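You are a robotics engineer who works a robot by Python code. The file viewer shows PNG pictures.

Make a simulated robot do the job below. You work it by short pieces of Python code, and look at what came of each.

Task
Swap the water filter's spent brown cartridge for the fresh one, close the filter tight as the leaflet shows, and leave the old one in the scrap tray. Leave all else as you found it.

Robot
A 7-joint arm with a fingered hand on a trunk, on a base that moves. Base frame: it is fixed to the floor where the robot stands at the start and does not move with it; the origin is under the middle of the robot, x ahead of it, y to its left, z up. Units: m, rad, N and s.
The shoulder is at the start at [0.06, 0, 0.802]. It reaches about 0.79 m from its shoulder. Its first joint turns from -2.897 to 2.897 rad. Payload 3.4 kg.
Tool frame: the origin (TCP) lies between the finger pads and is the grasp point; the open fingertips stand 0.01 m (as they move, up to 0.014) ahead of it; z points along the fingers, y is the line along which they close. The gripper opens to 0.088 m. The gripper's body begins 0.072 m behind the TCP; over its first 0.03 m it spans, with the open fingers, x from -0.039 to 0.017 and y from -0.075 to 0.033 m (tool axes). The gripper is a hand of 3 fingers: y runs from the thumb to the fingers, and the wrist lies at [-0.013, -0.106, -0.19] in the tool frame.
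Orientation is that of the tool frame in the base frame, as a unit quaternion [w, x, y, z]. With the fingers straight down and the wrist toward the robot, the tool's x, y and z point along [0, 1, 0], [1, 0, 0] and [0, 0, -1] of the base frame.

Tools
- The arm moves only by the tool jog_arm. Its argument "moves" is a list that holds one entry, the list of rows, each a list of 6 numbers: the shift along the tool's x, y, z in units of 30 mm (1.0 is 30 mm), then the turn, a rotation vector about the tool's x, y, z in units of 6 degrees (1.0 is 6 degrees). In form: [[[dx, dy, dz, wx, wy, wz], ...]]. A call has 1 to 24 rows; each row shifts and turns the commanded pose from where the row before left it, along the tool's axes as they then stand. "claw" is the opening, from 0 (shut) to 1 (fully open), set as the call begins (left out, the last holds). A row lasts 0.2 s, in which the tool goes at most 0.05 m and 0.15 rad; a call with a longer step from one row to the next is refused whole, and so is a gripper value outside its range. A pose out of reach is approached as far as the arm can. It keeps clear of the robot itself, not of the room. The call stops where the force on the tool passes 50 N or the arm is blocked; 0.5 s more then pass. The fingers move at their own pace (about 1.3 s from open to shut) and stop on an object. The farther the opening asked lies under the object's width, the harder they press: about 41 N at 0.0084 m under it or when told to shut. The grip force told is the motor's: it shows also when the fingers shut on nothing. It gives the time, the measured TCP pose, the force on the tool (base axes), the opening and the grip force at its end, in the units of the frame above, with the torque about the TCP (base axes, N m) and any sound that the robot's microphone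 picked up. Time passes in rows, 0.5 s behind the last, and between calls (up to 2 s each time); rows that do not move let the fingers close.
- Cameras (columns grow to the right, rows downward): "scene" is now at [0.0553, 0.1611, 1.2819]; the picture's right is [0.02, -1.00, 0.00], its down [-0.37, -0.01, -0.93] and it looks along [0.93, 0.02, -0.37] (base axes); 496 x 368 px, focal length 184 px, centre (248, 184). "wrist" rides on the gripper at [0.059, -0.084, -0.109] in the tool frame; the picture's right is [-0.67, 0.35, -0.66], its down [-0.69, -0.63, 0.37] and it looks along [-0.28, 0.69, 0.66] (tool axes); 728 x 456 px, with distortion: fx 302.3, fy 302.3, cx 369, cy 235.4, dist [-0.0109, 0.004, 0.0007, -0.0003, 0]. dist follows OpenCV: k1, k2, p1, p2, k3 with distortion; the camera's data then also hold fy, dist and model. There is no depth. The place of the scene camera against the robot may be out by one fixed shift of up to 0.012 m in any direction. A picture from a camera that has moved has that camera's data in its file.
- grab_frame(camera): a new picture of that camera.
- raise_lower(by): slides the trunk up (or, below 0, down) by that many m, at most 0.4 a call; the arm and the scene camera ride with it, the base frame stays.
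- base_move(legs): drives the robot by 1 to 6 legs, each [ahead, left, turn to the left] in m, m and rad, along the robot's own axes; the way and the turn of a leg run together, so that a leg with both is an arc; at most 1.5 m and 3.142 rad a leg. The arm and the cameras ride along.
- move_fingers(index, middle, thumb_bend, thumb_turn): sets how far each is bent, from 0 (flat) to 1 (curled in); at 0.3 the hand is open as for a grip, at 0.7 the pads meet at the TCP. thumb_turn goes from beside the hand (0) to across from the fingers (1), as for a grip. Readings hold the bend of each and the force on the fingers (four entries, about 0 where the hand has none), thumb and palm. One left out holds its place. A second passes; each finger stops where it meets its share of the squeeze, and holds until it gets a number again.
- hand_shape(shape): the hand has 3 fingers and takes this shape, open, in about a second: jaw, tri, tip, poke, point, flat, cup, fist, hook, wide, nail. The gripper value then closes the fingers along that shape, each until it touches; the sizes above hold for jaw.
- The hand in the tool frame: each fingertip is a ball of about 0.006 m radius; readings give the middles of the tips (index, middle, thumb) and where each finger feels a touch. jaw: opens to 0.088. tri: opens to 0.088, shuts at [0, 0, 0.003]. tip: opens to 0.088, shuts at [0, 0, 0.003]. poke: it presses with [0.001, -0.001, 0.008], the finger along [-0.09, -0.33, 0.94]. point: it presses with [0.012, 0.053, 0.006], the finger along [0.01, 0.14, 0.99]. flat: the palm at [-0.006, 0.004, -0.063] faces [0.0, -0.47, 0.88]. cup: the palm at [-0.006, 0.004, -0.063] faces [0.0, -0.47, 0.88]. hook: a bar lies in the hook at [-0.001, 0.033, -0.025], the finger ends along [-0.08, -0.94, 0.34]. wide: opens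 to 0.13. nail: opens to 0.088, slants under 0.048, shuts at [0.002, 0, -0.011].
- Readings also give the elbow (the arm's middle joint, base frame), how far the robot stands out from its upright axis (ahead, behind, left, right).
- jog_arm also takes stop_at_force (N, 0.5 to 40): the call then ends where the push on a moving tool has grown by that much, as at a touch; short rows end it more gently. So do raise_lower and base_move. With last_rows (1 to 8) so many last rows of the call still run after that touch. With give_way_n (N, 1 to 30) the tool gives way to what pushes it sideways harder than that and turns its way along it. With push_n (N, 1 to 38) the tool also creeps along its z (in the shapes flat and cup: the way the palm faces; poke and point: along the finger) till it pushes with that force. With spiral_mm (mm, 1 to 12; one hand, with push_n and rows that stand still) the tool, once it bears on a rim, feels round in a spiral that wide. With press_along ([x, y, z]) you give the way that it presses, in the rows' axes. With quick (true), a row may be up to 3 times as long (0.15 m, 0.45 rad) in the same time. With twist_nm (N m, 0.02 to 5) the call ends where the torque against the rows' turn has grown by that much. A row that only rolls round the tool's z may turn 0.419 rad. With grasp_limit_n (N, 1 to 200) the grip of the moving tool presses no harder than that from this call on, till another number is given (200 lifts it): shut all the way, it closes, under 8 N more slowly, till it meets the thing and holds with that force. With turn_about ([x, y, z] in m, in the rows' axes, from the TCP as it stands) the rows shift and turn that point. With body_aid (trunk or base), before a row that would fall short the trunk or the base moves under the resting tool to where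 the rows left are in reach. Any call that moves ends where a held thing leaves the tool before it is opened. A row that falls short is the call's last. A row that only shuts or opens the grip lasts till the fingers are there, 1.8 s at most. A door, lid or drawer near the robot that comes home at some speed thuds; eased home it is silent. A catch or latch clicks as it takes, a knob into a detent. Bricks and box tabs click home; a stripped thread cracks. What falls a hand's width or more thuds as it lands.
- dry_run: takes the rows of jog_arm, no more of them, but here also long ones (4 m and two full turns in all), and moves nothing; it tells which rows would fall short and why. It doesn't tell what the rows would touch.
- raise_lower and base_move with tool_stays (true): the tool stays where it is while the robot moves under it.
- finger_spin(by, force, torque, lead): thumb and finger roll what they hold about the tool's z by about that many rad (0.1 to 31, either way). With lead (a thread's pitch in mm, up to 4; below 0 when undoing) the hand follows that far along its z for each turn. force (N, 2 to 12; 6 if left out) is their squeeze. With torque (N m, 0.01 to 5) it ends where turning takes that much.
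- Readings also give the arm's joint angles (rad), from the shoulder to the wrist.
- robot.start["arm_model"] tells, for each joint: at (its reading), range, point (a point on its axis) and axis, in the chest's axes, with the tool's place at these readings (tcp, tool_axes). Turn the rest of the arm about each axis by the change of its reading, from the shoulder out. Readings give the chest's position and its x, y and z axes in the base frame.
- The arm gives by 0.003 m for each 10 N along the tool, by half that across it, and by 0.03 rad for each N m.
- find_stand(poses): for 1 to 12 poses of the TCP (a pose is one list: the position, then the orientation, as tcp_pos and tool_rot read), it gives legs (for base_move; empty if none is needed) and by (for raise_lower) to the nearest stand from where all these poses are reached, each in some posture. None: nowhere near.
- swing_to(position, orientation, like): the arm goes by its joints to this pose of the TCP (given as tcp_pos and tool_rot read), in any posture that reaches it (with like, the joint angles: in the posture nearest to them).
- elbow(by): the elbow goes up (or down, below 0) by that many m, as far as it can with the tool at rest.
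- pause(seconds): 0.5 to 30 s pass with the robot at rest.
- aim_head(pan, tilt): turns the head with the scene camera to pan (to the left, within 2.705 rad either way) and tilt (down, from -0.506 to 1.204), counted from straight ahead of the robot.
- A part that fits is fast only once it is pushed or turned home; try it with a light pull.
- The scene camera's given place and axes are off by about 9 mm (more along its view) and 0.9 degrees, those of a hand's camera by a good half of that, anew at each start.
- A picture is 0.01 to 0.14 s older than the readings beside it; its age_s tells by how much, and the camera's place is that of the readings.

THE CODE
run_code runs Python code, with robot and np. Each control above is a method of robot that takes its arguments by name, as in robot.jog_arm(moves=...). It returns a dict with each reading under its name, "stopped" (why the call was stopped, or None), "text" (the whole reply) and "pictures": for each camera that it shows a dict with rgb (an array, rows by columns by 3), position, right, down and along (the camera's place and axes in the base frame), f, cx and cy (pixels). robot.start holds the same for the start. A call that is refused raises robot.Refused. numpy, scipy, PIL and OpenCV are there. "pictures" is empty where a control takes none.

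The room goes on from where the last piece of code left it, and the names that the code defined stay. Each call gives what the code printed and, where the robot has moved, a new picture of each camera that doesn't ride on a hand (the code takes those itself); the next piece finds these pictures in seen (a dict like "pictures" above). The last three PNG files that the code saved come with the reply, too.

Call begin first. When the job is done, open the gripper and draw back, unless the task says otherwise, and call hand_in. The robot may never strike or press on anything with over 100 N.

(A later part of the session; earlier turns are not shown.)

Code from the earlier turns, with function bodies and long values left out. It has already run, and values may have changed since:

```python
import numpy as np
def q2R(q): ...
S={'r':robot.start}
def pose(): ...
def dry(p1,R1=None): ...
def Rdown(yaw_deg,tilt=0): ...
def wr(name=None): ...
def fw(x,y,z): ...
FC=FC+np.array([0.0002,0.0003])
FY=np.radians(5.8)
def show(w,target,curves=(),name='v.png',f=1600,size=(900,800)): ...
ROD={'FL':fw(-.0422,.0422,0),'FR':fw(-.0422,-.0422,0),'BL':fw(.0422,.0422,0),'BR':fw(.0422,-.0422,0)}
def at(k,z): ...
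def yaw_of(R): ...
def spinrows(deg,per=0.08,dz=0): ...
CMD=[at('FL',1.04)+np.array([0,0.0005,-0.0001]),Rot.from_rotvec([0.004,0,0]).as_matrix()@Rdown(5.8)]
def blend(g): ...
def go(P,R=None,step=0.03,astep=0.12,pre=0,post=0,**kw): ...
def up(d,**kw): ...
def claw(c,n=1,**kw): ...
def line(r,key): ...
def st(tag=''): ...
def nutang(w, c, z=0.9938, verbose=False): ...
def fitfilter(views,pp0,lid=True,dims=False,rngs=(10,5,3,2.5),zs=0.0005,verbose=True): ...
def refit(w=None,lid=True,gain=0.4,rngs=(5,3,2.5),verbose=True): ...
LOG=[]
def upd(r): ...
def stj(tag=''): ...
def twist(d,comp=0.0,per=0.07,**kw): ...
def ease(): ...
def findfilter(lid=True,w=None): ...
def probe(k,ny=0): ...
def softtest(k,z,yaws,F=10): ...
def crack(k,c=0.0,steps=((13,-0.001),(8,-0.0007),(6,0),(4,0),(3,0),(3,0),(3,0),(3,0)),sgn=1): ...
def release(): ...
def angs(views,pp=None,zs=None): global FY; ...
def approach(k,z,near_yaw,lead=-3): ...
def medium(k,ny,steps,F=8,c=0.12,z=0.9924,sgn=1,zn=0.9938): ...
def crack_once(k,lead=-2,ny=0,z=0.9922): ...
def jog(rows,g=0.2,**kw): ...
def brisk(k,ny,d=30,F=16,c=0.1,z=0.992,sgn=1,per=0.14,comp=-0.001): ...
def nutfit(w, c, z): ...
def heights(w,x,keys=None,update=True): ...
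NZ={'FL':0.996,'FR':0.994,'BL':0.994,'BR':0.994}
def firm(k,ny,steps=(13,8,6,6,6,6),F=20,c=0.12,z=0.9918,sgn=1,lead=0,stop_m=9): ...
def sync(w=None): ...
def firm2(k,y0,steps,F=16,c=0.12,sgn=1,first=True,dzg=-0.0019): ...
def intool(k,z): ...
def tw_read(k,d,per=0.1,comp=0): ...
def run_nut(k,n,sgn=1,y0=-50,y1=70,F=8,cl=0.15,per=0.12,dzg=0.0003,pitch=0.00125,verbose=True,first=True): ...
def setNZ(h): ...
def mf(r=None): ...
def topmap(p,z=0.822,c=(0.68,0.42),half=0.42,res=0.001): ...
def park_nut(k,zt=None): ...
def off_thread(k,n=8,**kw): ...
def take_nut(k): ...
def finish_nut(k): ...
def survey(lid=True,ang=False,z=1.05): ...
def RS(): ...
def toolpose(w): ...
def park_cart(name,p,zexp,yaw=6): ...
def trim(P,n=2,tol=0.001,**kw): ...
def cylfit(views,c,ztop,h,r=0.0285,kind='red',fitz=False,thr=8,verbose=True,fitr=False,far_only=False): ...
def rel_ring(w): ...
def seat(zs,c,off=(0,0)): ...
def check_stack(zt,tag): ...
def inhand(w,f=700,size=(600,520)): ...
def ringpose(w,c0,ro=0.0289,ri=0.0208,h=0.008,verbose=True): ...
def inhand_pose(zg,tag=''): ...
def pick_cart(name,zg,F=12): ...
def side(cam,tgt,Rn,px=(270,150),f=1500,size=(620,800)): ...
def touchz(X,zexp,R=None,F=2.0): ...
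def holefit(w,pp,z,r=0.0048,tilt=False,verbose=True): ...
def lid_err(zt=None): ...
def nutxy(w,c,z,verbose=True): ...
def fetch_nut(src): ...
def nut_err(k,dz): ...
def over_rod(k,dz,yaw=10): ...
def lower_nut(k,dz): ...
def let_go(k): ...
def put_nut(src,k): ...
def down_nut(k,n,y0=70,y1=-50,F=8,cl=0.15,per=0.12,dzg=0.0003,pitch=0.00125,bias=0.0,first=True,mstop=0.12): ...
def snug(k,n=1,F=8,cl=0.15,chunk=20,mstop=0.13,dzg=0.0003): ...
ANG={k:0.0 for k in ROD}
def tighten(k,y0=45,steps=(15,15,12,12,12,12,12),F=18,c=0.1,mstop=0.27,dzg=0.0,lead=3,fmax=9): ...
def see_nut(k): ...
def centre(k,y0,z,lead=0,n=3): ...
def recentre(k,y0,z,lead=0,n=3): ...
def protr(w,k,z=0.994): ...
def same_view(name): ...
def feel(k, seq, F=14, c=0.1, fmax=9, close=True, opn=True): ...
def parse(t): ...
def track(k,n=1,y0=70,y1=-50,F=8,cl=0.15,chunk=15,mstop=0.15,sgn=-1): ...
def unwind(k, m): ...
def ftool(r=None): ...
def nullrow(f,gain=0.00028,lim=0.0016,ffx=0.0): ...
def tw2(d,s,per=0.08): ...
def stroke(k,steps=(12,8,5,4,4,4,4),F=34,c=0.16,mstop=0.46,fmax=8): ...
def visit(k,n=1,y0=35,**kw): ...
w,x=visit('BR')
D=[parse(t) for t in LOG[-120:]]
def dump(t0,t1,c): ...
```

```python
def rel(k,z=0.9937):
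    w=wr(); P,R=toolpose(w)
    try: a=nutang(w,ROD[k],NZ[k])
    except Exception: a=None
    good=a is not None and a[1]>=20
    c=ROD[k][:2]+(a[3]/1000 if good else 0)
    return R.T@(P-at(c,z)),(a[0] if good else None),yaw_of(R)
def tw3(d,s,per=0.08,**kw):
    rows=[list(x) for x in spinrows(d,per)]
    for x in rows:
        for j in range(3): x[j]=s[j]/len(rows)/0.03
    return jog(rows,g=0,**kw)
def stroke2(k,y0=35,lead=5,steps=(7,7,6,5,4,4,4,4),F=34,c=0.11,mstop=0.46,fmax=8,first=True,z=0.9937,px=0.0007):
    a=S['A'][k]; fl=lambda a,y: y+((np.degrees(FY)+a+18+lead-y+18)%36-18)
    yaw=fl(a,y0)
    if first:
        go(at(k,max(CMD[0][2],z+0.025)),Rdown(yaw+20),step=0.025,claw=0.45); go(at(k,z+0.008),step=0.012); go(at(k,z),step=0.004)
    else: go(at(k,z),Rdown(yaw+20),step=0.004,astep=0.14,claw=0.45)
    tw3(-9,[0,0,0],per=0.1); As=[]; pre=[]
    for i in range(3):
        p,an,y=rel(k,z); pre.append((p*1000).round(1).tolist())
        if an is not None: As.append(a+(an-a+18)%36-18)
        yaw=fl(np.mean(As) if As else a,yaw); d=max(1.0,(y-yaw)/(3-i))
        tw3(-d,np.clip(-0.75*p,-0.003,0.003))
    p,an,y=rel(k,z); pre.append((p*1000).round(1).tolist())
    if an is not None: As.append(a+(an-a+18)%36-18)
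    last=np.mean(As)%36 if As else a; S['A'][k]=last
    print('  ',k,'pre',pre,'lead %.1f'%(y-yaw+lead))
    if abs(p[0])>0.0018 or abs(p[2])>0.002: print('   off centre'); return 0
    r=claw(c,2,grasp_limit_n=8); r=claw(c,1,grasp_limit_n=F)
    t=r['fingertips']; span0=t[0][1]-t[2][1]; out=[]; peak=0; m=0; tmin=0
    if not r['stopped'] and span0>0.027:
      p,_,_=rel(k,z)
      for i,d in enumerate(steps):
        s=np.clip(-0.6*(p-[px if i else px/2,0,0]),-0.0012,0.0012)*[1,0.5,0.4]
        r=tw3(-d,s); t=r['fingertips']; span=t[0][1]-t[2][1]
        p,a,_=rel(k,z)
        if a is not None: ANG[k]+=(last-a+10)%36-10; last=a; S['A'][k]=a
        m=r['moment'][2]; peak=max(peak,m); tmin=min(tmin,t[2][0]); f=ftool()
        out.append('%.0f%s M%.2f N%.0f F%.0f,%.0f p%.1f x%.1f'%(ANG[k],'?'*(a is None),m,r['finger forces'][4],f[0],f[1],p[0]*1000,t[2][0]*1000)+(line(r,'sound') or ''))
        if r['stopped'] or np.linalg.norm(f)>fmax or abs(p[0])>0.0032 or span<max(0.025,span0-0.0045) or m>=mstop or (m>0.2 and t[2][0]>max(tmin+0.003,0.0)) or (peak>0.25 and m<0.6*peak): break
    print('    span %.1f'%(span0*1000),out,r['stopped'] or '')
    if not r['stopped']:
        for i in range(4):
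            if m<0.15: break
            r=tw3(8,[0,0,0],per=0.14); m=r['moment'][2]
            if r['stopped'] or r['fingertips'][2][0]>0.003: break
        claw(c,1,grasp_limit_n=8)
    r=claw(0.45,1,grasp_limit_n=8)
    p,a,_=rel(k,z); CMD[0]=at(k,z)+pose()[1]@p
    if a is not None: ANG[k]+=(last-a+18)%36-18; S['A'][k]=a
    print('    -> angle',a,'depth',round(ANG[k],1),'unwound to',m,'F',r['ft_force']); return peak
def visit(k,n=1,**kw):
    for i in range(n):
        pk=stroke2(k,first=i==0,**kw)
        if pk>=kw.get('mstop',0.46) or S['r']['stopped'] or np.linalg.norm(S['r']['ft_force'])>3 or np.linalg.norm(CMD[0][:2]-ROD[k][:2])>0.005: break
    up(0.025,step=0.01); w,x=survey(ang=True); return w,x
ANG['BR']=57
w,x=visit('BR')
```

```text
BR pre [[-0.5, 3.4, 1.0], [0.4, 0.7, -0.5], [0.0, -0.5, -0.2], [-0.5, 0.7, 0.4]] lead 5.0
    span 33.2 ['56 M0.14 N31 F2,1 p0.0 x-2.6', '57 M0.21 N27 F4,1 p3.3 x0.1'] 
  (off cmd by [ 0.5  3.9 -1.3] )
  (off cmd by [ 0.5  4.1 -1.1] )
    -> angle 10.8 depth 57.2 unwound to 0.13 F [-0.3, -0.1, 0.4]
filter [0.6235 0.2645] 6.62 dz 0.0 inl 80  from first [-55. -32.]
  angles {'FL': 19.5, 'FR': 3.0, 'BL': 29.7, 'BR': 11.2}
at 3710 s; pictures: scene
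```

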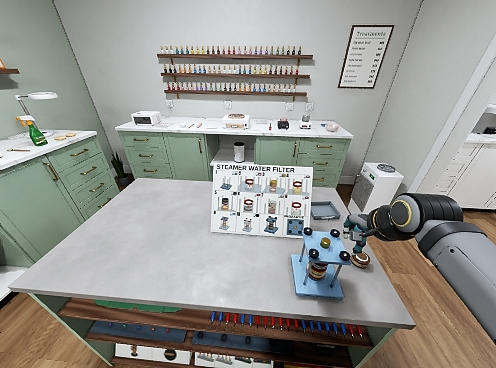

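```python
D=[parse(t) for t in LOG if float(t.split('time_s:')[1].split('\n')[0])>2970]
segs=[]; cur=[]
for d in D:
    if d['finger forces'][4]>19 or d['finger forces'][0]>24: cur.append(d)
    else:
        if len(cur)>2: segs.append(cur+[d])
        cur=[]
for s in segs:
    p0=np.array(s[0]['tcp_pos']); y0=yaw_of(q2R(s[0]['tool_rot'])); print('t',s[0]['time_s'],p0.round(4),'yaw %.0f'%y0,'J',np.round(s[0]['joint angles'],1).tolist())
    o=[]
    for d in s:
        R=q2R(d['tool_rot']); f=R.T@np.array(d['ft_force']); t=np.array(d['fingertips'])*1000; p=R.T@(np.array(d['tcp_pos'])-p0)*1000
        o.append('[%.0f M%.2f Fx%.0f p%.1f I%.1f T%.1f]'%(y0-yaw_of(R),d['moment'][2],f[0],p[0],t[0][0],t[2][0]))
    print('   ',' '.join(o[:9]))
```

```text
t 2980.2 [0.6845 0.2135 0.9937] yaw 32 J [-1.7, -0.3, -2.0, 1.6, 0.2, 1.0, -0.8]
    [0 M0.00 Fx0 p0.0 I0.0 T-0.1] [14 M0.06 Fx2 p-0.1 I1.1 T-1.8] [26 M0.09 Fx-0 p-0.2 I1.1 T-0.7] [35 M0.15 Fx-1 p-0.3 I0.4 T-0.6] [46 M0.17 Fx0 p-0.5 I0.4 T-0.2] [56 M0.13 Fx1 p-0.6 I0.4 T-0.2] [66 M0.25 Fx1 p0.1 I0.4 T-2.1] [76 M0.13 Fx-5 p-2.4 I-0.3 T-1.4] [85 M0.28 Fx-6 p-2.2 I-0.3 T-3.9]
t 3004.5 [0.611  0.3092 0.9962] yaw 46 J [-1.8, 0.3, -2.2, 1.9, 0.8, 1.2, -1.3]
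    [0 M-0.07 Fx-2 p0.0 I0.2 T-0.7] [14 M0.06 Fx1 p2.2 I0.8 T-4.6] [25 M0.34 Fx3 p3.3 I0.5 T-5.4] [25 M0.08 Fx6 p3.8 I-0.1 T6.0]
t 3021.3 [0.5994 0.2243 0.9943] yaw 58 J [-1.6, 0.0, -2.1, 1.8, 0.7, 1.3, -1.6]
    [0 M0.05 Fx1 p0.0 I0.6 T0.3] [13 M0.15 Fx3 p1.3 I0.5 T-3.3] [23 M0.16 Fx5 p3.4 I1.9 T0.3] [31 M0.25 Fx6 p3.9 I2.1 T0.3] [39 M0.27 Fx5 p3.0 I1.5 T3.3] [47 M0.27 Fx6 p2.9 I1.5 T3.3] [55 M0.05 Fx6 p6.1 I0.7 T9.1]
t 3058.3 [0.6958 0.296  0.994 ] yaw 30 J [-0.9, 0.3, -1.3, 1.6, 0.8, 1.0, -1.0]
    [0 M-0.04 Fx-0 p0.0 I-0.6 T0.5] [12 M0.06 Fx1 p2.2 I1.6 T-2.5] [20 M0.15 Fx3 p1.5 I1.6 T-4.6] [26 M0.24 Fx3 p2.4 I2.8 T-4.0] [32 M0.24 Fx-0 p0.7 I1.3 T-0.4] [37 M0.24 Fx-1 p0.3 I-0.1 T2.2] [38 M0.15 Fx1 p0.3 I-0.1 T2.6]
t 3072.4 [0.693  0.2984 0.9934] yaw 27 J [-1.0, 0.2, -1.3, 1.7, 0.7, 1.0, -0.9]
    [0 M0.09 Fx5 p0.0 I2.2 T-2.5] [8 M0.13 Fx2 p-0.7 I2.2 T-2.5] [14 M0.25 Fx2 p-0.7 I2.2 T-2.5] [20 M0.37 Fx2 p-0.9 I2.2 T-1.5] [26 M0.49 Fx-1 p-0.5 I2.2 T-2.0] [26 M-0.04 Fx11 p5.5 I0.2 T11.4]
t 3093.0 [0.6004 0.2229 0.9959] yaw 56 J [-1.6, 0.0, -2.1, 1.8, 0.7, 1.3, -1.5]
    [0 M-0.02 Fx0 p0.0 I1.0 T-0.1] [12 M0.12 Fx4 p1.3 I1.6 T-3.0] [20 M0.23 Fx2 p2.0 I1.6 T-5.7] [25 M0.34 Fx1 p1.7 I0.5 T-1.9] [32 M0.37 Fx-1 p1.5 I0.5 T1.7] [37 M-0.05 Fx4 p5.3 I1.6 T12.0]
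t 3116.7 [0.6011 0.2236 0.9943] yaw 31 J [-1.6, 0.3, -2.2, 1.9, 0.9, 1.2, -1.3]
    [0 M0.02 Fx1 p0.0 I-0.2 T0.5] [11 M0.15 Fx1 p2.2 I0.9 T-3.8] [20 M0.30 Fx2 p2.4 I2.3 T-5.2] [26 M0.28 Fx-6 p-3.1 I0.4 T-1.6] [17 M0.20 Fx-10 p-3.2 I0.4 T0.7] [17 M0.13 Fx-6 p-0.8 I0.4 T1.3]
t 3129.7 [0.5976 0.2249 0.9941] yaw 35 J [-1.5, 0.3, -2.2, 1.9, 0.9, 1.2, -1.4]
    [0 M0.03 Fx0 p0.0 I0.4 T1.4] [12 M0.06 Fx3 p1.8 I1.4 T-3.7] [20 M0.24 Fx4 p2.1 I2.0 T-5.1] [24 M0.38 Fx3 p2.1 I1.4 T-3.9] [28 M0.43 Fx1 p-0.0 I0.1 T-0.2] [15 M0.27 Fx-5 p-0.8 I0.1 T6.2] [15 M0.10 Fx-3 p0.1 I-0.7 T5.3]
t 3170.6 [0.6113 0.3065 0.9952] yaw 49 J [-1.6, 0.3, -2.0, 1.9, 0.9, 1.2, -1.4]
    [0 M-0.03 Fx-1 p0.0 I-0.2 T0.9] [12 M0.01 Fx0 p2.2 I-0.2 T-3.2] [20 M0.06 Fx0 p4.2 I0.4 T-6.1] [25 M0.23 Fx0 p3.6 I1.0 T-6.1] [28 M0.29 Fx-1 p3.8 I2.5 T-6.1] [31 M0.49 Fx0 p4.0 I2.5 T-6.1] [18 M0.38 Fx-5 p1.1 I0.2 T-0.3] [18 M-0.05 Fx8 p8.1 I0.1 T11.8]
t 3191.0 [0.6115 0.3095 0.994 ] yaw 25 J [-1.6, 0.6, -2.2, 2.0, 1.1, 1.2, -1.1]
    [0 M0.01 Fx1 p0.0 I0.3 T-0.2] [12 M0.05 Fx-0 p-0.1 I0.3 T0.3] [20 M0.06 Fx-2 p0.6 I0.3 T0.0] [25 M0.02 Fx1 p1.6 I0.3 T-1.7] [30 M0.01 Fx-1 p-1.1 I0.3 T0.0] [35 M0.04 Fx-0 p-1.3 I0.3 T0.0] [40 M0.03 Fx-1 p-1.2 I0.3 T0.0] [40 M0.00 Fx-1 p0.4 I0.2 T0.0]
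t 3259.5 [0.6819 0.2118 0.9931] yaw 50 J [-0.4, 0.5, -1.1, 1.4, 1.1, 1.5, -1.6]
    [0 M-0.01 Fx-1 p0.0 I0.1 T1.5] [10 M0.06 Fx2 p1.6 I1.3 T-3.3] [19 M0.07 Fx4 p2.0 I2.2 T-5.2] [22 M0.18 Fx2 p1.5 I2.2 T-4.1] [25 M0.32 Fx3 p1.6 I2.2 T-4.1] [28 M0.42 Fx3 p1.7 I2.2 T-4.1] [31 M0.49 Fx3 p1.8 I2.2 T-4.1] [24 M0.41 Fx1 p-0.3 I0.8 T-2.1] [17 M0.37 Fx-1 p-0.1 I-0.1 T1.0]
t 3283.3 [0.6938 0.2941 0.9936] yaw -5 J [-1.2, 0.8, -1.9, 1.7, 1.1, 1.1, -0.5]
    [0 M-0.04 Fx-1 p0.0 I-0.1 T0.7] [-8 M-0.16 Fx-4 p0.3 I-0.1 T2.7] [-15 M-0.29 Fx-6 p-0.1 I-0.1 T4.9] [-19 M-0.33 Fx-5 p0.1 I-0.1 T3.9] [-24 M-0.27 Fx-3 p0.7 I-0.9 T2.1] [-28 M-0.19 Fx-0 p3.2 I2.6 T-4.2] [-32 M-0.12 Fx0 p2.7 I0.5 T-1.9] [-36 M-0.17 Fx-2 p1.4 I0.5 T-1.0] [-40 M-0.18 Fx-3 p0.9 I0.5 T1.5]
t 3503.6 [0.681  0.2131 0.9935] yaw 23 J [-0.1, 0.1, -0.6, 1.7, 0.6, 1.0, -0.9]
    [0 M-0.03 Fx-1 p0.0 I0.3 T1.5] [12 M0.07 Fx2 p0.4 I0.6 T-2.6] [20 M0.16 Fx2 p0.6 I0.4 T-2.6] [26 M0.15 Fx-0 p1.9 I0.4 T-2.6] [32 M0.14 Fx-1 p1.4 I0.3 T-0.5] [38 M0.15 Fx-2 p1.3 I0.3 T-0.5] [44 M0.23 Fx-2 p1.1 I0.3 T1.8] [37 M0.11 Fx-3 p-0.7 I0.3 T5.3] [37 M0.07 Fx-2 p0.1 I-0.8 T2.2]
t 3525.7 [0.6117 0.309  0.9931] yaw 53 J [-1.0, -0.2, -1.1, 1.8, 0.4, 1.0, -1.1]
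    [0 M0.06 Fx3 p0.0 I0.5 T2.3] [12 M0.14 Fx5 p3.2 I0.8 T-2.0] [20 M0.12 Fx1 p1.1 I0.8 T-2.0] [26 M0.25 Fx2 p1.0 I1.8 T-2.0] [32 M0.21 Fx-1 p0.6 I0.4 T-1.1] [37 M0.27 Fx-1 p-1.8 I-0.3 T3.8] [30 M0.14 Fx-2 p-2.3 I-0.3 T5.7] [30 M0.02 Fx1 p-2.1 I0.0 T4.1]
t 3547.1 [0.6813 0.2134 0.9933] yaw 2 J [-0.6, 0.0, -0.9, 1.8, 0.2, 0.8, -0.3]
    [0 M0.12 Fx2 p0.0 I1.5 T-2.3] [6 M0.24 Fx3 p1.6 I1.5 T-3.9] [12 M0.31 Fx2 p0.7 I1.5 T-3.0] [18 M0.29 Fx-1 p-0.7 I0.2 T3.2] [10 M0.19 Fx-2 p-1.4 I0.2 T6.2] [10 M0.04 Fx1 p-0.0 I0.7 T2.8]
t 3565.4 [0.6957 0.296  0.9932] yaw 35 J [-0.7, 0.3, -1.1, 1.6, 0.8, 1.1, -1.1]
    [0 M0.01 Fx-4 p0.0 I0.1 T-1.0] [12 M0.11 Fx-4 p-0.0 I0.1 T-4.9] [19 M0.16 Fx-3 p-0.6 I0.7 T-4.5] [25 M0.18 Fx-3 p-0.2 I0.6 T0.9] [31 M0.20 Fx-3 p-0.1 I0.6 T0.9] [37 M0.23 Fx-2 p0.0 I0.6 T0.9] [30 M0.17 Fx-3 p-1.6 I0.6 T2.7] [22 M0.03 Fx-7 p-2.1 I0.6 T5.2] [22 M-0.05 Fx-4 p-1.7 I0.5 T3.7]
t 3579.7 [0.6932 0.2951 0.9942] yaw 50 J [-0.5, 0.4, -1.0, 1.5, 0.9, 1.3, -1.4]
    [0 M0.04 Fx1 p0.0 I0.1 T-1.2] [12 M0.19 Fx4 p1.5 I1.0 T-4.1] [20 M0.19 Fx5 p3.4 I2.1 T-2.3] [25 M0.27 Fx6 p3.5 I2.1 T-0.1] [18 M0.20 Fx3 p3.7 I1.1 T4.4] [18 M0.15 Fx4 p3.9 I0.3 T2.8]
t 3599.1 [0.6113 0.3071 0.9937] yaw 26 J [-1.0, -0.4, -0.9, 2.0, -0.2, 0.8, -0.2]
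    [0 M-0.02 Fx-3 p0.0 I0.0 T-0.7] [12 M0.05 Fx-3 p0.9 I0.0 T-5.3] [19 M0.20 Fx-2 p0.4 I0.8 T-7.1] [25 M0.27 Fx-2 p2.8 I0.8 T-3.3] [30 M0.31 Fx-2 p2.3 I0.0 T1.1] [22 M0.21 Fx-4 p0.1 I0.0 T5.2] [23 M0.07 Fx-2 p1.1 I-0.9 T4.3]
t 3618.3 [0.6789 0.2141 0.9943] yaw 34 J [-1.6, -0.5, -1.7, 1.6, -0.1, 1.0, -0.7]
    [0 M-0.01 Fx3 p0.0 I0.4 T0.8] [11 M0.10 Fx7 p1.2 I1.2 T-2.5] [20 M0.15 Fx9 p2.3 I2.0 T-4.5] [12 M0.13 Fx6 p0.6 I2.0 T-0.9] [4 M0.12 Fx3 p-0.2 I0.8 T1.5] [-4 M0.10 Fx2 p-1.9 I-0.3 T5.8] [-4 M-0.02 Fx3 p-1.7 I0.0 T3.9]
t 3637.0 [0.6104 0.3087 0.9928] yaw 50 J [-1.2, -0.4, -1.2, 1.9, 0.1, 1.0, -0.8]
    [0 M0.03 Fx1 p0.0 I0.4 T-1.6] [12 M0.18 Fx4 p1.2 I0.7 T-4.4] [20 M0.23 Fx6 p3.9 I0.6 T-3.8] [26 M0.32 Fx6 p4.2 I1.7 T-3.8] [31 M-0.05 Fx10 p5.0 I3.5 T13.6]
t 3657.7 [0.6718 0.2359 0.993 ] yaw 18 J [-0.7, -0.0, -1.0, 1.8, 0.4, 0.8, -0.7]
    [0 M0.07 Fx5 p0.0 I0.7 T0.4] [12 M0.10 Fx6 p2.7 I2.1 T-3.3] [19 M0.27 Fx8 p2.9 I3.0 T-3.7] [25 M0.36 Fx6 p2.6 I1.7 T-3.1] [27 M-0.03 Fx6 p3.8 I2.9 T12.1]
t 3679.6 [0.6677 0.2281 0.9935] yaw 41 J [-1.6, -0.5, -1.6, 1.6, -0.0, 1.0, -0.8]
    [0 M0.05 Fx1 p0.0 I-0.4 T-0.6] [0 M0.05 Fx1 p-1.3 I-0.4 T0.9] [11 M0.15 Fx4 p2.0 I-0.4 T-1.1] [19 M0.26 Fx5 p4.0 I0.2 T-2.0] [25 M-0.06 Fx5 p6.9 I1.6 T9.5]
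t 3700.6 [0.6675 0.227  0.9939] yaw 41 J [-1.6, -0.6, -1.6, 1.6, -0.1, 1.0, -0.7]
    [0 M0.10 Fx1 p0.0 I0.0 T-0.8] [7 M0.14 Fx2 p0.2 I1.5 T-2.6] [14 M0.21 Fx4 p2.1 I1.1 T0.1] [6 M0.13 Fx2 p1.8 I-0.8 T3.2] [6 M0.04 Fx2 p2.0 I0.1 T3.2]
at 3710 s; pictures: none, as the robot has not moved
```

```python
ANG['BL']=-4
w,x=visit('BL',lead=8,F=40,c=0.08,steps=(9,7,5,4,3,3,3,3),mstop=0.53,px=0.001)
```

```text
BL pre [[-0.4, 0.8, 0.4], [0.6, 1.5, 1.1], [-0.8, 0.5, 0.0], [-0.8, -0.2, 0.7]] lead 7.7
  (off cmd by [ 0.3 -3.3 -2.8] )
    span 32.6 ['-3 M0.16 N35 F3,-2 p0.9 x-4.2', '1 M0.21 N37 F-2,-2 p-1.7 x-2.3', '2 M0.24 N37 F-5,-2 p-0.9 x-3.9', '2 M0.26 N36 F-4,-0 p0.4 x-0.2', '2 M0.41 N37 F-3,-1 p1.1 x-0.2', '2 M0.40 N38 F-3,-1 p1.8 x-1.9', '1 M0.45 N38 F-2,-1 p1.6 x-1.9', '1 M0.46 N39 F-2,-1 p2.2 x-2.6'] 
    -> angle 23.7 depth 1.2 unwound to 0.26 F [-0.8, 0.2, -0.7]
filter [0.6224 0.2646] 6.58 dz -0.9 inl 76  from first [-56. -32.]
  angles {'FL': 19.8, 'FR': 2.1, 'BL': 24.1, 'BR': 10.6}
at 3737 s; pictures: scene
```

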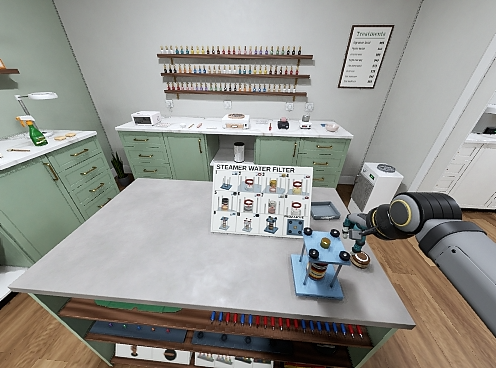

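```python
centre('BL',10,0.9935,lead=-4); ok=feel('BL',[(1,5,2,0.15),(1,2.5,9,0.42)],F=30,c=0.1,opn=False)
```

```text
above: off [-1.7 -0.8] ang 23.7 40
  at: e tool [ 0.3 -0.7  1.5] ang 23.9 39 yaw 8.5 flat 8.5
  at: e tool [ 0.6  0.6 -0.9] ang 25.6 30 yaw 8.5 flat 10.2
  at: e tool [ 0.7  0.5 -1. ] ang 24.5 35 yaw 8.5 flat 9.1
  shut span 32.4 F [0.9, -0.9, 0.4] Mz 0.0 
   tw 5 Mz -0.11 F [1.7, -3.0, 0.4] span 31.7 x 0.5 2.0 ang 24.8 d -0.3 
   tw 5 Mz -0.11 F [1.9, -3.6, -1.0] span 32.0 x 0.5 2.5 ang 27.2 d -2.4 
   tw 2.5 Mz -0.11 F [0.8, -0.8, 1.1] span 31.3 x 0.5 1.8 ang 30.6 d -3.4 
   tw 2.5 Mz -0.12 F [-0.3, -1.0, 0.0] span 32.6 x 0.5 1.4 ang 35.5 d -4.9 
   tw 2.5 Mz -0.11 F [-1.6, -0.3, 1.2] span 32.6 x 0.5 1.4 ang 3.0 d -3.5 
   tw 2.5 Mz -0.1 F [0.5, -1.2, 0.0] span 32.3 x 0.5 0.2 ang 5.5 d -2.5 
   tw 2.5 Mz -0.05 F [0.8, -0.3, 0.6] span 32.3 x 0.5 0.2 ang 7.9 d -2.4 
   tw 2.5 Mz -0.08 F [0.6, 0.2, -0.6] span 32.3 x 0.5 0.2 ang 10.7 d -2.8 
   tw 2.5 Mz -0.11 F [-1.1, -1.6, 0.1] span 32.7 x 0.5 -0.6 ang 15.6 d -4.9 
   tw 2.5 Mz -0.07 F [-0.7, -1.5, -0.1] span 32.7 x 0.5 -0.6 ang 20.9 d -5.3 
   tw 2.5 Mz -0.1 F [1.2, 0.8, 0.4] span 32.7 x 0.5 -0.6 ang 22.0 d -1.1
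at 3752 s; pictures: scene
```

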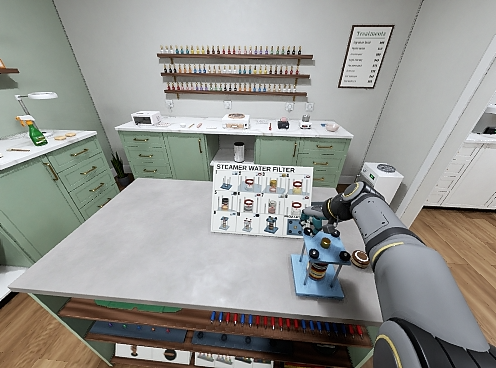

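```python
claw(0.1,1,grasp_limit_n=8); claw(0.45,1); up(0.025,step=0.01); w,x=survey(ang=True)
a0=S['A']['BL']; ANG['BL']=1-((a0-24)%36); print(ANG['BL']); NZ['BL']=0.9943
run_nut('BL',3,sgn=1)
w,x=survey(ang=True); a1=S['A']['BL']; back=346+((a1-a0-346+18)%36-18); print('backed',back); ANG['BL']-=back
centre('FR',10,0.9935,lead=-4); ok=feel('FR',[(1,5,2,0.15),(1,3,5,0.36)],F=30,c=0.1,opn=False)
```

```text
filter [0.6226 0.2638] 6.55 dz -0.3 inl 78  from first [-56. -33.]
  angles {'FL': 19.7, 'FR': 2.9, 'BL': 24.3, 'BR': 11.2}
0.6999999999999993
   0 span 36 34 F [-10.8, 3.3, -0.3] Mz -0.02 e [-2.4  1.3 -1.3] 
filter [0.6221 0.2639] 6.7 dz -0.0 inl 77  from first [-57. -33.]
  angles {'FL': 19.8, 'FR': 2.6, 'BL': 21.3, 'BR': 11.2}
backed 357.0
  above: off [-0.8 -0.4] ang 2.3 56
  at: e tool [ 0.1 -1.1  0.1] ang 2.6 48 yaw 22.8 flat 23.2
  at: e tool [ 0.  -0.  -0.2] ang 2.7 49 yaw 22.8 flat 23.3
  shut span 33.3 F [0.1, 0.8, 0.3] Mz 0.02 
   tw 5 Mz 0.04 F [1.3, 0.1, 0.1] span 33.4 x 0.0 0.8 ang 4.8 d -2.1 
   tw 5 Mz -0.06 F [2.4, -1.1, 2.3] span 34.0 x 0.0 1.9 ang 6.2 d -1.4 
   tw 3 Mz -0.08 F [0.0, -1.9, 0.8] span 33.3 x 0.0 3.4 ang 4.8 d 1.4 
   tw 3 Mz -0.15 F [3.0, -2.4, 0.8] span 32.1 x 0.0 2.8 ang 3.5 d 1.3 
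   tw 3 Mz -0.17 F [2.9, -1.8, 1.0] span 32.1 x 0.0 2.8 ang 7.5 d -4.0 
   tw 3 Mz -0.15 F [1.5, -0.7, 0.7] span 33.1 x 0.0 1.4 ang 15.1 d -7.6 
   tw 3 Mz -0.12 F [-0.6, -1.0, 0.4] span 33.1 x 0.0 1.4 ang 18.5 d -3.4
at 3788 s; pictures: scene
```

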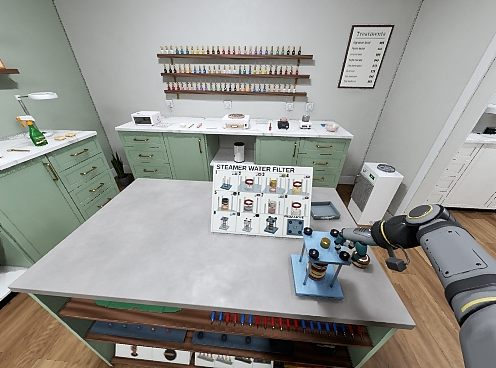

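```python
ANG['BL']=-141
claw(0.1,1,grasp_limit_n=8); claw(0.45,1); up(0.025,step=0.01); w,x=survey(ang=True)
D=[parse(t) for t in LOG if float(t.split('time_s:')[1].split('\n')[0])<1300]
last=None
for d in D:
    g=max(d['finger forces'])>3
    if 0.985<d['tcp_pos'][2]<1.003 and g:
        p=np.array(d['tcp_pos'])
        if last is None or d['time_s']-last[0]>12 or np.linalg.norm(p-last[1])>0.01 or abs(d['moment'][2])>0.3:
            print(d['time_s'],p.round(3),'Mz',d['moment'][2],'f',round(max(d['finger forces'])),'yaw %.0f'%yaw_of(q2R(d['tool_rot']))); last=(d['time_s'],p)
for t in LOG:
    if 'roll' in t: print([l for l in t.split('\n') if 'roll' in l or l.startswith('time') or l.startswith('tcp')])
```

```text
filter [0.6219 0.2634] 6.78 dz -0.3 inl 77  from first [-57. -33.]
  angles {'FL': 19.8, 'FR': 23.2, 'BL': 22.2, 'BR': 11.7}
447.7 [0.629 0.24  0.991] Mz 0.05 f 34 yaw -11
450.9 [0.628 0.237 0.992] Mz -0.38 f 36 yaw 15
451.6 [0.629 0.238 0.992] Mz -0.48 f 38 yaw 19
464.2 [0.696 0.324 0.992] Mz 0.03 f 8 yaw 3
472.2 [0.696 0.323 0.992] Mz -0.34 f 28 yaw 27
487.4 [0.648 0.226 0.991] Mz -0.02 f 10 yaw -2
498.5 [0.713 0.327 0.991] Mz -0.01 f 9 yaw -1
511.6 [0.714 0.33  0.99 ] Mz -0.09 f 13 yaw 20
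526.4 [0.714 0.326 0.991] Mz 0.06 f 9 yaw 4
545.1 [0.631 0.309 0.995] Mz -0.06 f 10 yaw -2
563.7 [0.712 0.326 0.991] Mz 0.03 f 36 yaw 0
566.9 [0.714 0.323 0.991] Mz -0.42 f 42 yaw 26
567.6 [0.715 0.324 0.993] Mz -0.49 f 43 yaw 30
568.5 [0.713 0.329 0.992] Mz -0.35 f 42 yaw 34
581.5 [0.715 0.324 0.992] Mz -0.08 f 38 yaw 14
583.4 [0.714 0.323 0.992] Mz -0.38 f 42 yaw 27
584.2 [0.715 0.322 0.991] Mz -0.43 f 43 yaw 31
584.9 [0.716 0.322 0.991] Mz -0.42 f 44 yaw 34
585.6 [0.716 0.32  0.991] Mz -0.46 f 45 yaw 37
586.5 [0.716 0.32  0.991] Mz -0.55 f 45 yaw 40
587.4 [0.716 0.32  0.991] Mz -0.52 f 44 yaw 43
604.1 [0.713 0.324 0.991] Mz -0.16 f 28 yaw -8
617.2 [0.714 0.326 0.994] Mz -0.01 f 6 yaw -5
639.2 [0.735 0.257 0.991] Mz -0.01 f 7 yaw -8
654.8 [0.65  0.227 0.993] Mz 0.02 f 36 yaw 3
658.0 [0.652 0.224 0.992] Mz -0.38 f 41 yaw 29
670.0 [0.638 0.225 0.991] Mz 0.03 f 10 yaw -7
687.9 [0.636 0.223 0.991] Mz -0.11 f 39 yaw -8
693.3 [0.64  0.222 0.992] Mz -0.31 f 40 yaw 23
715.4 [0.638 0.224 0.991] Mz 0.01 f 14 yaw -2
728.2 [0.637 0.22  0.99 ] Mz -0.09 f 35 yaw 14
730.0 [0.636 0.219 0.99 ] Mz -0.4 f 41 yaw 27
731.0 [0.638 0.218 0.992] Mz -0.5 f 44 yaw 31
743.6 [0.638 0.222 0.992] Mz -0.04 f 10 yaw -26
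757.2 [0.639 0.222 0.992] Mz 0.03 f 24 yaw -21
760.6 [0.637 0.222 0.991] Mz -0.33 f 28 yaw 5
776.5 [0.637 0.222 0.992] Mz -0.01 f 4 yaw -55
791.2 [0.64  0.223 0.992] Mz -0.11 f 4 yaw 75
816.8 [0.637 0.219 0.99 ] Mz 0.03 f 25 yaw -23
828.8 [0.61  0.226 0.991] Mz -0.04 f 9 yaw 6
841.8 [0.601 0.234 0.992] Mz 0.01 f 9 yaw 7
861.4 [0.6   0.234 0.992] Mz 0.0 f 11 yaw -40
878.9 [0.602 0.232 0.992] Mz 0.01 f 9 yaw -27
894.4 [0.6   0.233 0.992] Mz -0.06 f 6 yaw 38
913.2 [0.602 0.224 0.991] Mz -0.06 f 4 yaw 3
930.5 [0.601 0.224 0.994] Mz 0.01 f 6 yaw -50
944.7 [0.601 0.225 0.994] Mz -0.07 f 7 yaw 70
960.6 [0.6   0.226 0.993] Mz 0.03 f 7 yaw -50
975.3 [0.602 0.225 0.998] Mz -0.02 f 8 yaw 70
996.2 [0.696 0.299 0.994] Mz -0.01 f 7 yaw -50
1010.2 [0.695 0.299 0.993] Mz -0.03 f 7 yaw 70
1026.9 [0.694 0.298 0.993] Mz -0.02 f 8 yaw -50
1042.8 [0.693 0.298 0.996] Mz -0.03 f 8 yaw 70
1063.9 [0.686 0.216 0.996] Mz -0.02 f 7 yaw -55
1078.7 [0.685 0.215 0.994] Mz -0.01 f 7 yaw 65
1094.9 [0.686 0.215 0.995] Mz 0.01 f 7 yaw -55
1109.1 [0.684 0.215 0.996] Mz -0.06 f 8 yaw 65
1129.3 [0.611 0.309 0.996] Mz -0.03 f 6 yaw -50
1143.6 [0.612 0.308 0.996] Mz -0.04 f 7 yaw 70
1159.3 [0.613 0.31  0.997] Mz -0.02 f 6 yaw -50
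1173.6 [0.611 0.308 0.998] Mz -0.04 f 7 yaw 70
1189.4 [0.612 0.31  0.996] Mz -0.01 f 6 yaw -50
1203.5 [0.611 0.308 0.998] Mz 0.02 f 6 yaw 70
1219.3 [0.61  0.307 1.   ] Mz 0.03 f 8 yaw -50
1233.4 [0.61  0.308 1.   ] Mz 0.01 f 7 yaw 70
1256.2 [0.611 0.309 1.   ] Mz -0.03 f 6 yaw -0
1290.9 [0.6   0.224 0.994] Mz 0.0 f 7 yaw -50
at 3795 s; pictures: scene
```

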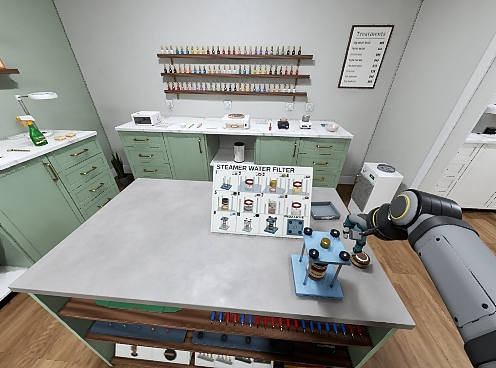

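```python
ANG['FR']=85-((S['A']['FR']-2.5)%36); print(ANG)
NZ['FR']=0.9940
track('FR',1,y0=40,y1=-20,F=12,cl=0.13,sgn=1,mstop=0.3); w,x=survey(ang=True); NZ['FR']=0.9942
a0=S['A']['BL']; NZ['BL']=0.9947
track('BL',2,y0=65,y1=-55,sgn=1); w,x=survey(ang=True); print(ANG)
```

```text
{'FL': 88, 'FR': 64.3, 'BL': -141, 'BR': np.float64(57.15)}
  FR NZ 994.2 ang 0.7 ['61:-0.07', '51:-0.11', '30:-0.09', '15:-0.04'] 
  open ang 1.9
filter [0.623  0.2639] 6.7 dz 0.0 inl 79  from first [-56. -33.]
  angles {'FL': 19.8, 'FR': 1.5, 'BL': 22.5, 'BR': 11.1}
  BL NZ 995.1 ang 34.2 ['-155:0.00', '-170:-0.02', '-186:-0.01', '-201:-0.01', '-220:-0.02', '-232:0.00', '-248:-0.01', '-261:-0.01'] 
  BL NZ 995.5 ang 1.6 ['-271:-0.03', '-290:-0.05', '-301:-0.03', '-314:0.00', '-326:-0.01', '-344:-0.04', '-360:-0.02', '-372:-0.05'] 
  open ang 4.1
filter [0.6221 0.2637] 6.65 dz -0.8 inl 78  from first [-57. -33.]
  angles {'FL': 19.0, 'FR': 2.3, 'BL': 2.8, 'BR': 10.7}
{'FL': 88, 'FR': np.float64(14.8), 'BL': np.float64(-372.1), 'BR': np.float64(57.15)}
at 3848 s; pictures: scene
```

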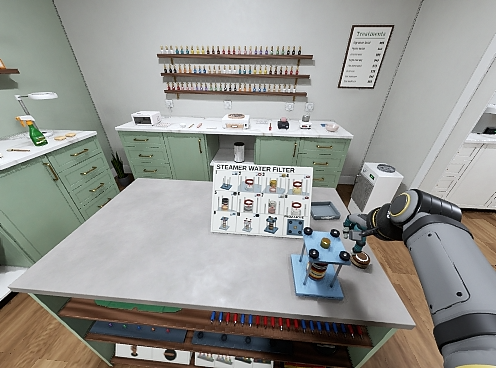

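```python
ANG['BL']=-374.5
track('BL',4,y0=65,y1=-55,mstop=0.17,F=10); w,x=survey(ang=True); print(ANG)
```

```text
BL NZ 995.1 ang 29.4 ['-364:0.00', '-347:0.09', '-332:0.01', '-318:0.02', '-302:0.03', '-293:0.03', '-272:0.02', '-257:0.07'] 
  BL NZ 994.7 ang 26.0 ['-250:0.06', '-236:0.01', '-219:0.02', '-204:0.02', '-191:0.04', '-173:0.02', '-160:0.03', '-146:0.03'] 
  BL NZ 994.3 ang 18.3 ['-136:0.02', '-117:0.08', '-104:0.02', '-89:0.04', '-76:0.02', '-61:0.05', '-45:0.05', '-30:0.01'] 
  BL NZ 994.1 ang 17.7 ['-21:0.06', '-4:0.09', '9:0.06', '20:0.08', '30:0.15', '43:0.19'] 
  open ang 19.3
filter [0.6231 0.2631] 6.69 dz -0.5 inl 73 from first place [-56. -34.]
  angles {'FL': 19.7, 'FR': 0.8, 'BL': 19.2, 'BR': 12.5}
{'FL': 88, 'FR': np.float64(14.8), 'BL': np.float64(42.60000000000006), 'BR': np.float64(57.15)}
at 3912 s; pictures: scene
```

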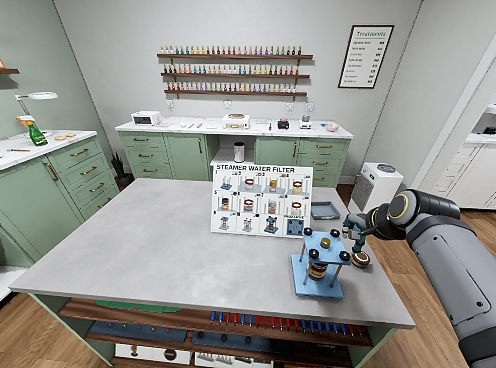

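```python
for k in ROD: NZ[k]=0.9940
KW=dict(lead=7,F=32,c=0.11,steps=(10,8,7,7,7,6,6),mstop=0.45,px=0.001)
w,x=visit('FR',2,**KW); print({k:round(float(v)) for k,v in ANG.items()})
w,x=visit('BL',1,**KW); print({k:round(float(v)) for k,v in ANG.items()})
```

```text
FR pre [[-0.2, 0.2, -0.4], [-0.2, 0.6, 0.2], [0.0, 0.5, -0.6], [-0.3, -0.2, 0.7]] lead 7.1
    span 33.5 ['14 M0.11 N30 F4,-0 p1.5 x-4.4', '23 M0.24 N31 F2,0 p0.1 x-3.5', '41 M0.17 N30 F-2,1 p-1.4 x0.9', '49 M0.14 N30 F-4,-1 p0.0 x2.4', '52 M0.19 N31 F-3,1 p0.5 x-1.3', '52? M0.27 N31 F-2,1 p2.1 x-3.4', '52? M0.29 N31 F-1,2 p1.8 x-2.5'] 
    -> angle None depth 52.1 unwound to 0.24 F [0.1, 0.0, 0.4]
   FR pre [[-0.7, -0.8, 0.0], [-0.5, 1.7, 1.0], [0.3, -0.7, -1.4], [0.2, 1.2, 0.8]] lead 7.1
    span 32.6 ['51 M0.13 N31 F4,-1 p1.6 x-2.7', '51? M0.26 N31 F5,0 p2.7 x-4.2', '51? M0.33 N33 F6,0 p1.7 x-3.7', '73 M0.37 N32 F3,-0 p-1.8 x-0.3', '78 M0.39 N34 F2,-3 p-0.4 x-0.3', '78? M0.35 N32 F-10,-2 p-3.6 x2.4'] 
  (off cmd by [-2.2 -3.4 -1.3] )
    -> angle None depth 77.9 unwound to 0.17 F [-0.2, -0.2, -0.2]
filter [0.6225 0.264 ] 6.35 dz -0.2 inl 77  from first [-56. -33.]
  angles {'FL': 19.1, 'FR': 1.7, 'BL': 18.1, 'BR': 12.0}
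{'FL': 88, 'FR': 78, 'BL': 43, 'BR': 57}
   BL pre [[-0.8, 2.6, -0.4], [-0.9, 0.5, 1.1], [-0.1, -1.6, -0.3], [1.5, 0.1, -1.7]] lead 6.9
    span 32.2 ['43 M0.10 N31 F2,-2 p1.9 x-2.9', '45 M0.33 N33 F3,-0 p2.4 x-3.9', '55 M0.33 N34 F3,-1 p-0.4 x-1.8', '55? M-0.04 N0 F6,12 p6.2 x12.1'] stopped in row 2: the held thing left the tool; the commanded pose is now the measured one
  (off cmd by [3.6 8.3 7.7] )
    -> angle None depth 54.9 unwound to -0.04 F [18.5, 22.6, 16.6]
  (off cmd by [ -7.9 -11.8  -7.5] )
  (off cmd by [ -7.7 -10.1  -6.9] )
  (off cmd by [ -5.4 -11.5  -7. ] )
  (off cmd by [ -3.1 -10.   -7.5] )
filter [0.615  0.2674] 11.62 dz -0.9 inl 74 from first place [-64. -29.]
  angles {'FL': 19.2, 'FR': 4.3, 'BL': 34.9, 'BR': 11.7}
  resync [-3.6 -8.5 -6.8]
{'FL': 88, 'FR': 78, 'BL': 55, 'BR': 57}
at 3980 s; pictures: scene
```

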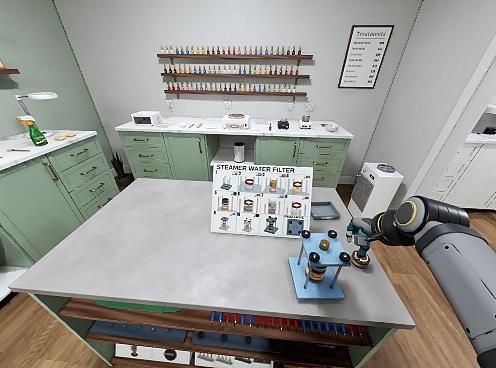

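```python
ANG['BL']=62; ANG['FR']=85
show(w,fw(0,0,0.95),name='a.png',f=700,size=(900,800))
go(fw(-0.07,-0.02,1.08),Rdown(7))
r=upd(robot.base_move(legs=[[-0.17,0,0]])); blend(1); sync(); stj('base'); print(r['robot x, y, heading'])
r=upd(robot.hand_shape(shape='poke')); print(r['fingertips'])
P=fw(-0.073-0.03,-0.03,0.834); R=Rdown(22,20); print(P,R.round(2)); dry(P,R)
```

```text
base t 3982.8  p [0.3751, 0.2145, 1.0792] yaw 7.1 F [-0.1, -0.9, -1.0] M [-0.02, 0.01, 0.0] gap 0.0408 ff [0.0, 0.1, 0.0]
      J [-0.131, -0.501, -0.304, 1.908, -0.03, 1.079, -0.19] chest [0.0004, 0.2356, 0.948] None
[0.0023, 0.2328, 0.109]
[[0.002, 0.003, 0.0035], [-0.0075, -0.0025, -0.0376], [0.0103, 0.002, -0.0326]]
[0.52019522 0.21732003 0.834     ] [[-0.37  0.87  0.32]
 [ 0.93  0.35  0.13]
 [ 0.    0.34 -0.94]]
every row is in reach
fingertips at the last pose, as now bent (base frame): [[0.523, 0.221, 0.833], [0.509, 0.206, 0.868], [0.508, 0.223, 0.866]]
at 3984 s; pictures: scene, a.png
```

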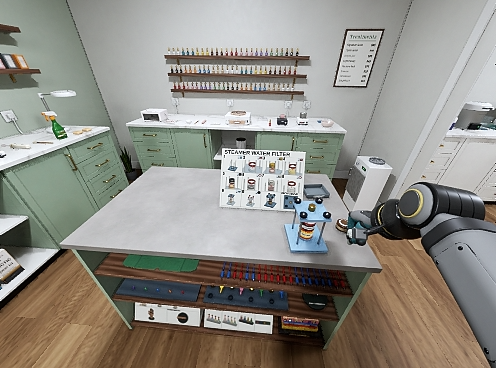

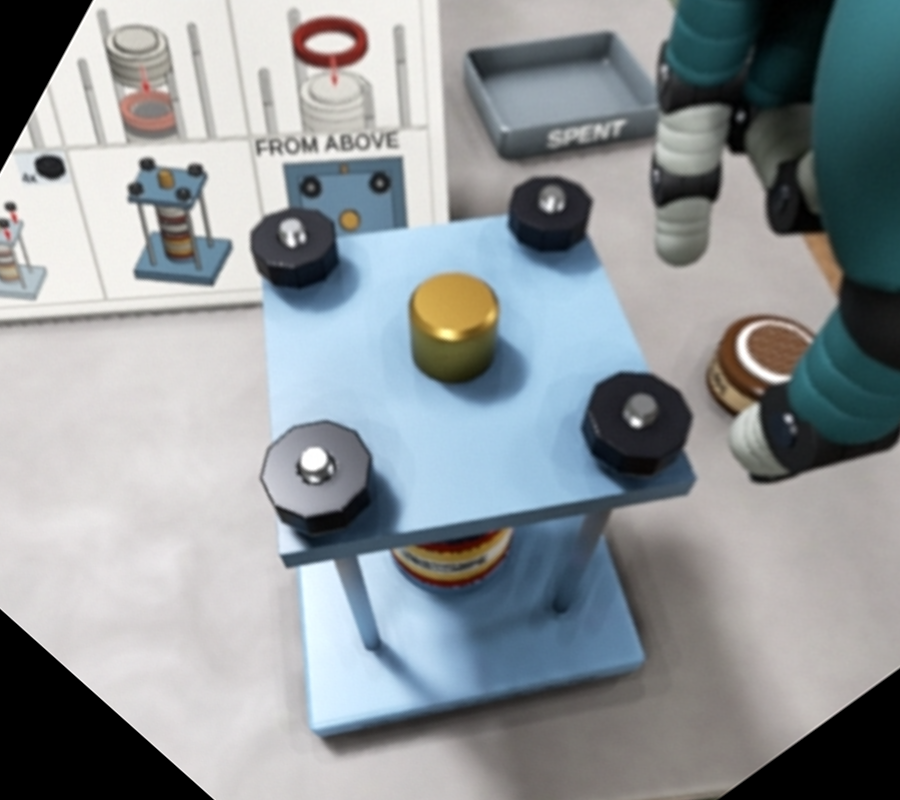

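```python
TIP=np.array([0.002,0.003,0.0035]); RP=Rdown(20,20)
def tipat(p): return np.array(p)-RP@TIP
u=np.array([np.cos(np.radians(24.5)),np.sin(np.radians(24.5)),0])
C0=fw(-0.079,-0.013,0.8315); P=tipat(C0-0.022*u)
go(at(P-0.03*u,1.05),RP); go(at(P-0.02*u,0.90),step=0.025,stop_at_force=4); go(at(P,0.85),step=0.01,stop_at_force=3); go(P,step=0.004,stop_at_force=3,post=2); stj('low'); trim(P)
w=wr(); x=fitfilter([w],[*FC,FY],lid=False,rngs=(8,5,3,2.5),verbose=False); print(x[:4],np.degrees(x[2]),S['inl'])
show(w,fw(-0.06,0,0.86),name='a.png',f=500,size=(900,800))
```

```text
low t 3996.8  p [0.5175, 0.2262, 0.8323] yaw 19.8 F  [0.23, 0.18, 0.16] M [-0.02, -0.03, -0.05] gap 0.0001 ff [0.1, 0.1, 0.1]
      J [-1.557, -0.778, -1.773, 2.224, 0.637, -0.11, -1.525] chest [0.0034, 0.236, 0.9478]  [6.283, -3.316]
  trim 1 [-0.4  0.5 -0.1]
[6.12032235e-01 2.66722623e-01 2.12213434e-01 3.70590772e-09] 12.158934146232431 21
at 3998 s; pictures: scene, a.png
```

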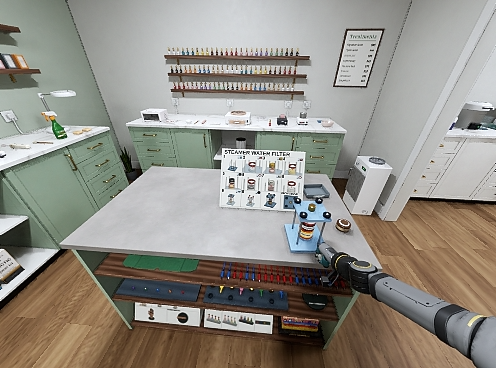

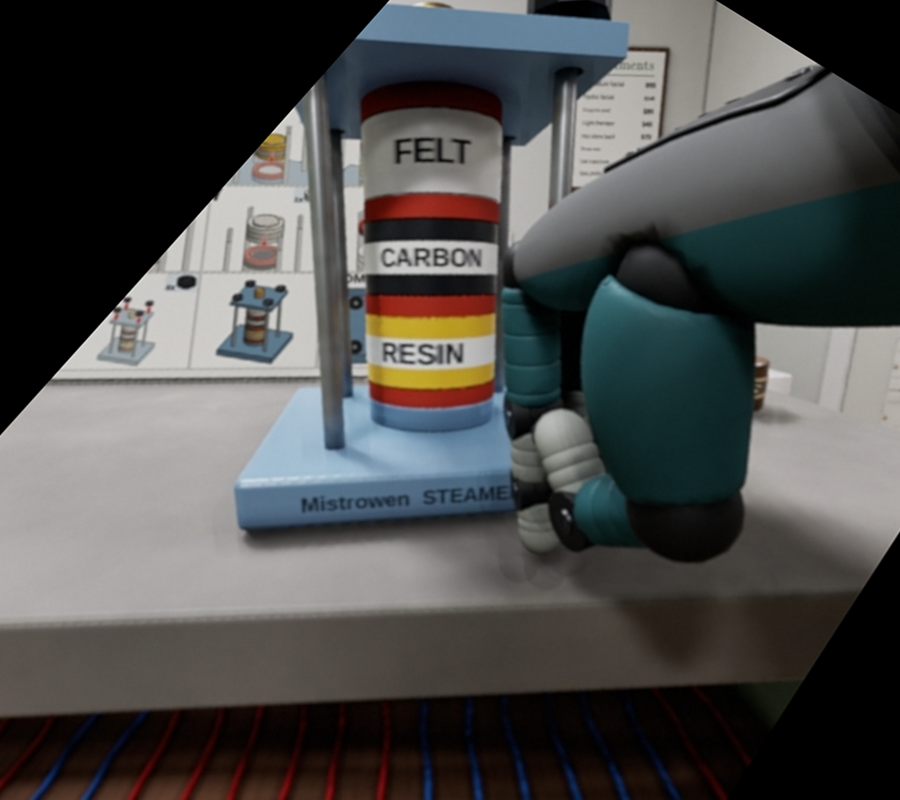

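```python
def lowlook(guess):
    w=wr(); x=fitfilter([w],guess,lid=False,rngs=(14,9,5,3,2.5),verbose=False); print('  filter',x[:2].round(4),round(np.degrees(x[2]),1),S['inl']); return w,x
r=go(CMD[0]+u*0.026,step=0.002,stop_at_force=4,g=0); st('touch'); p0=pose()[0]
r=go(CMD[0]+u*0.028,step=0.002,stop_at_force=22,g=0); st('push'); print(r['fingertips'][0],line(r,'touch'))
w,x=lowlook([*(FC+u[:2]*0.02),FY])
show(w,at(x,0.86),name='a.png',f=500,size=(900,800))
```

```text
touch t 4000.5  p [0.5401, 0.2374, 0.8322] yaw 19.7 F [-1.3, -0.8, -0.7] M [-0.02, -0.03, 0.01] gap 0.0001 ff [1.4, 0.0, 0.0]
  STOP stopped in row 10: the force on the tool changed by as much as was asked; the commanded pose now lies on the row's line, as far along as the tool got [0.5483, 0.2419, 0.835] [-17.0, -5.3, 2.9]
push t 4003.0 stopped in row 10: the force on the tool changed by as much as was asked; the commanded pose now lies on the row's line, as far along as the tool got p [0.5483, 0.2419, 0.835] yaw 19.9 F [-17.0, -5.3, 2.9] M [0.03, -0.08, 0.08] gap 0.0001 ff [17.2, 0.0, 0.0]
[0.0026, -0.0071, 0.0005]  [[0.0028, 0.002, -0.0044], -, -]
  filter [0.639  0.2509] 19.7 12
at 4003 s; pictures: scene, a.png
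```

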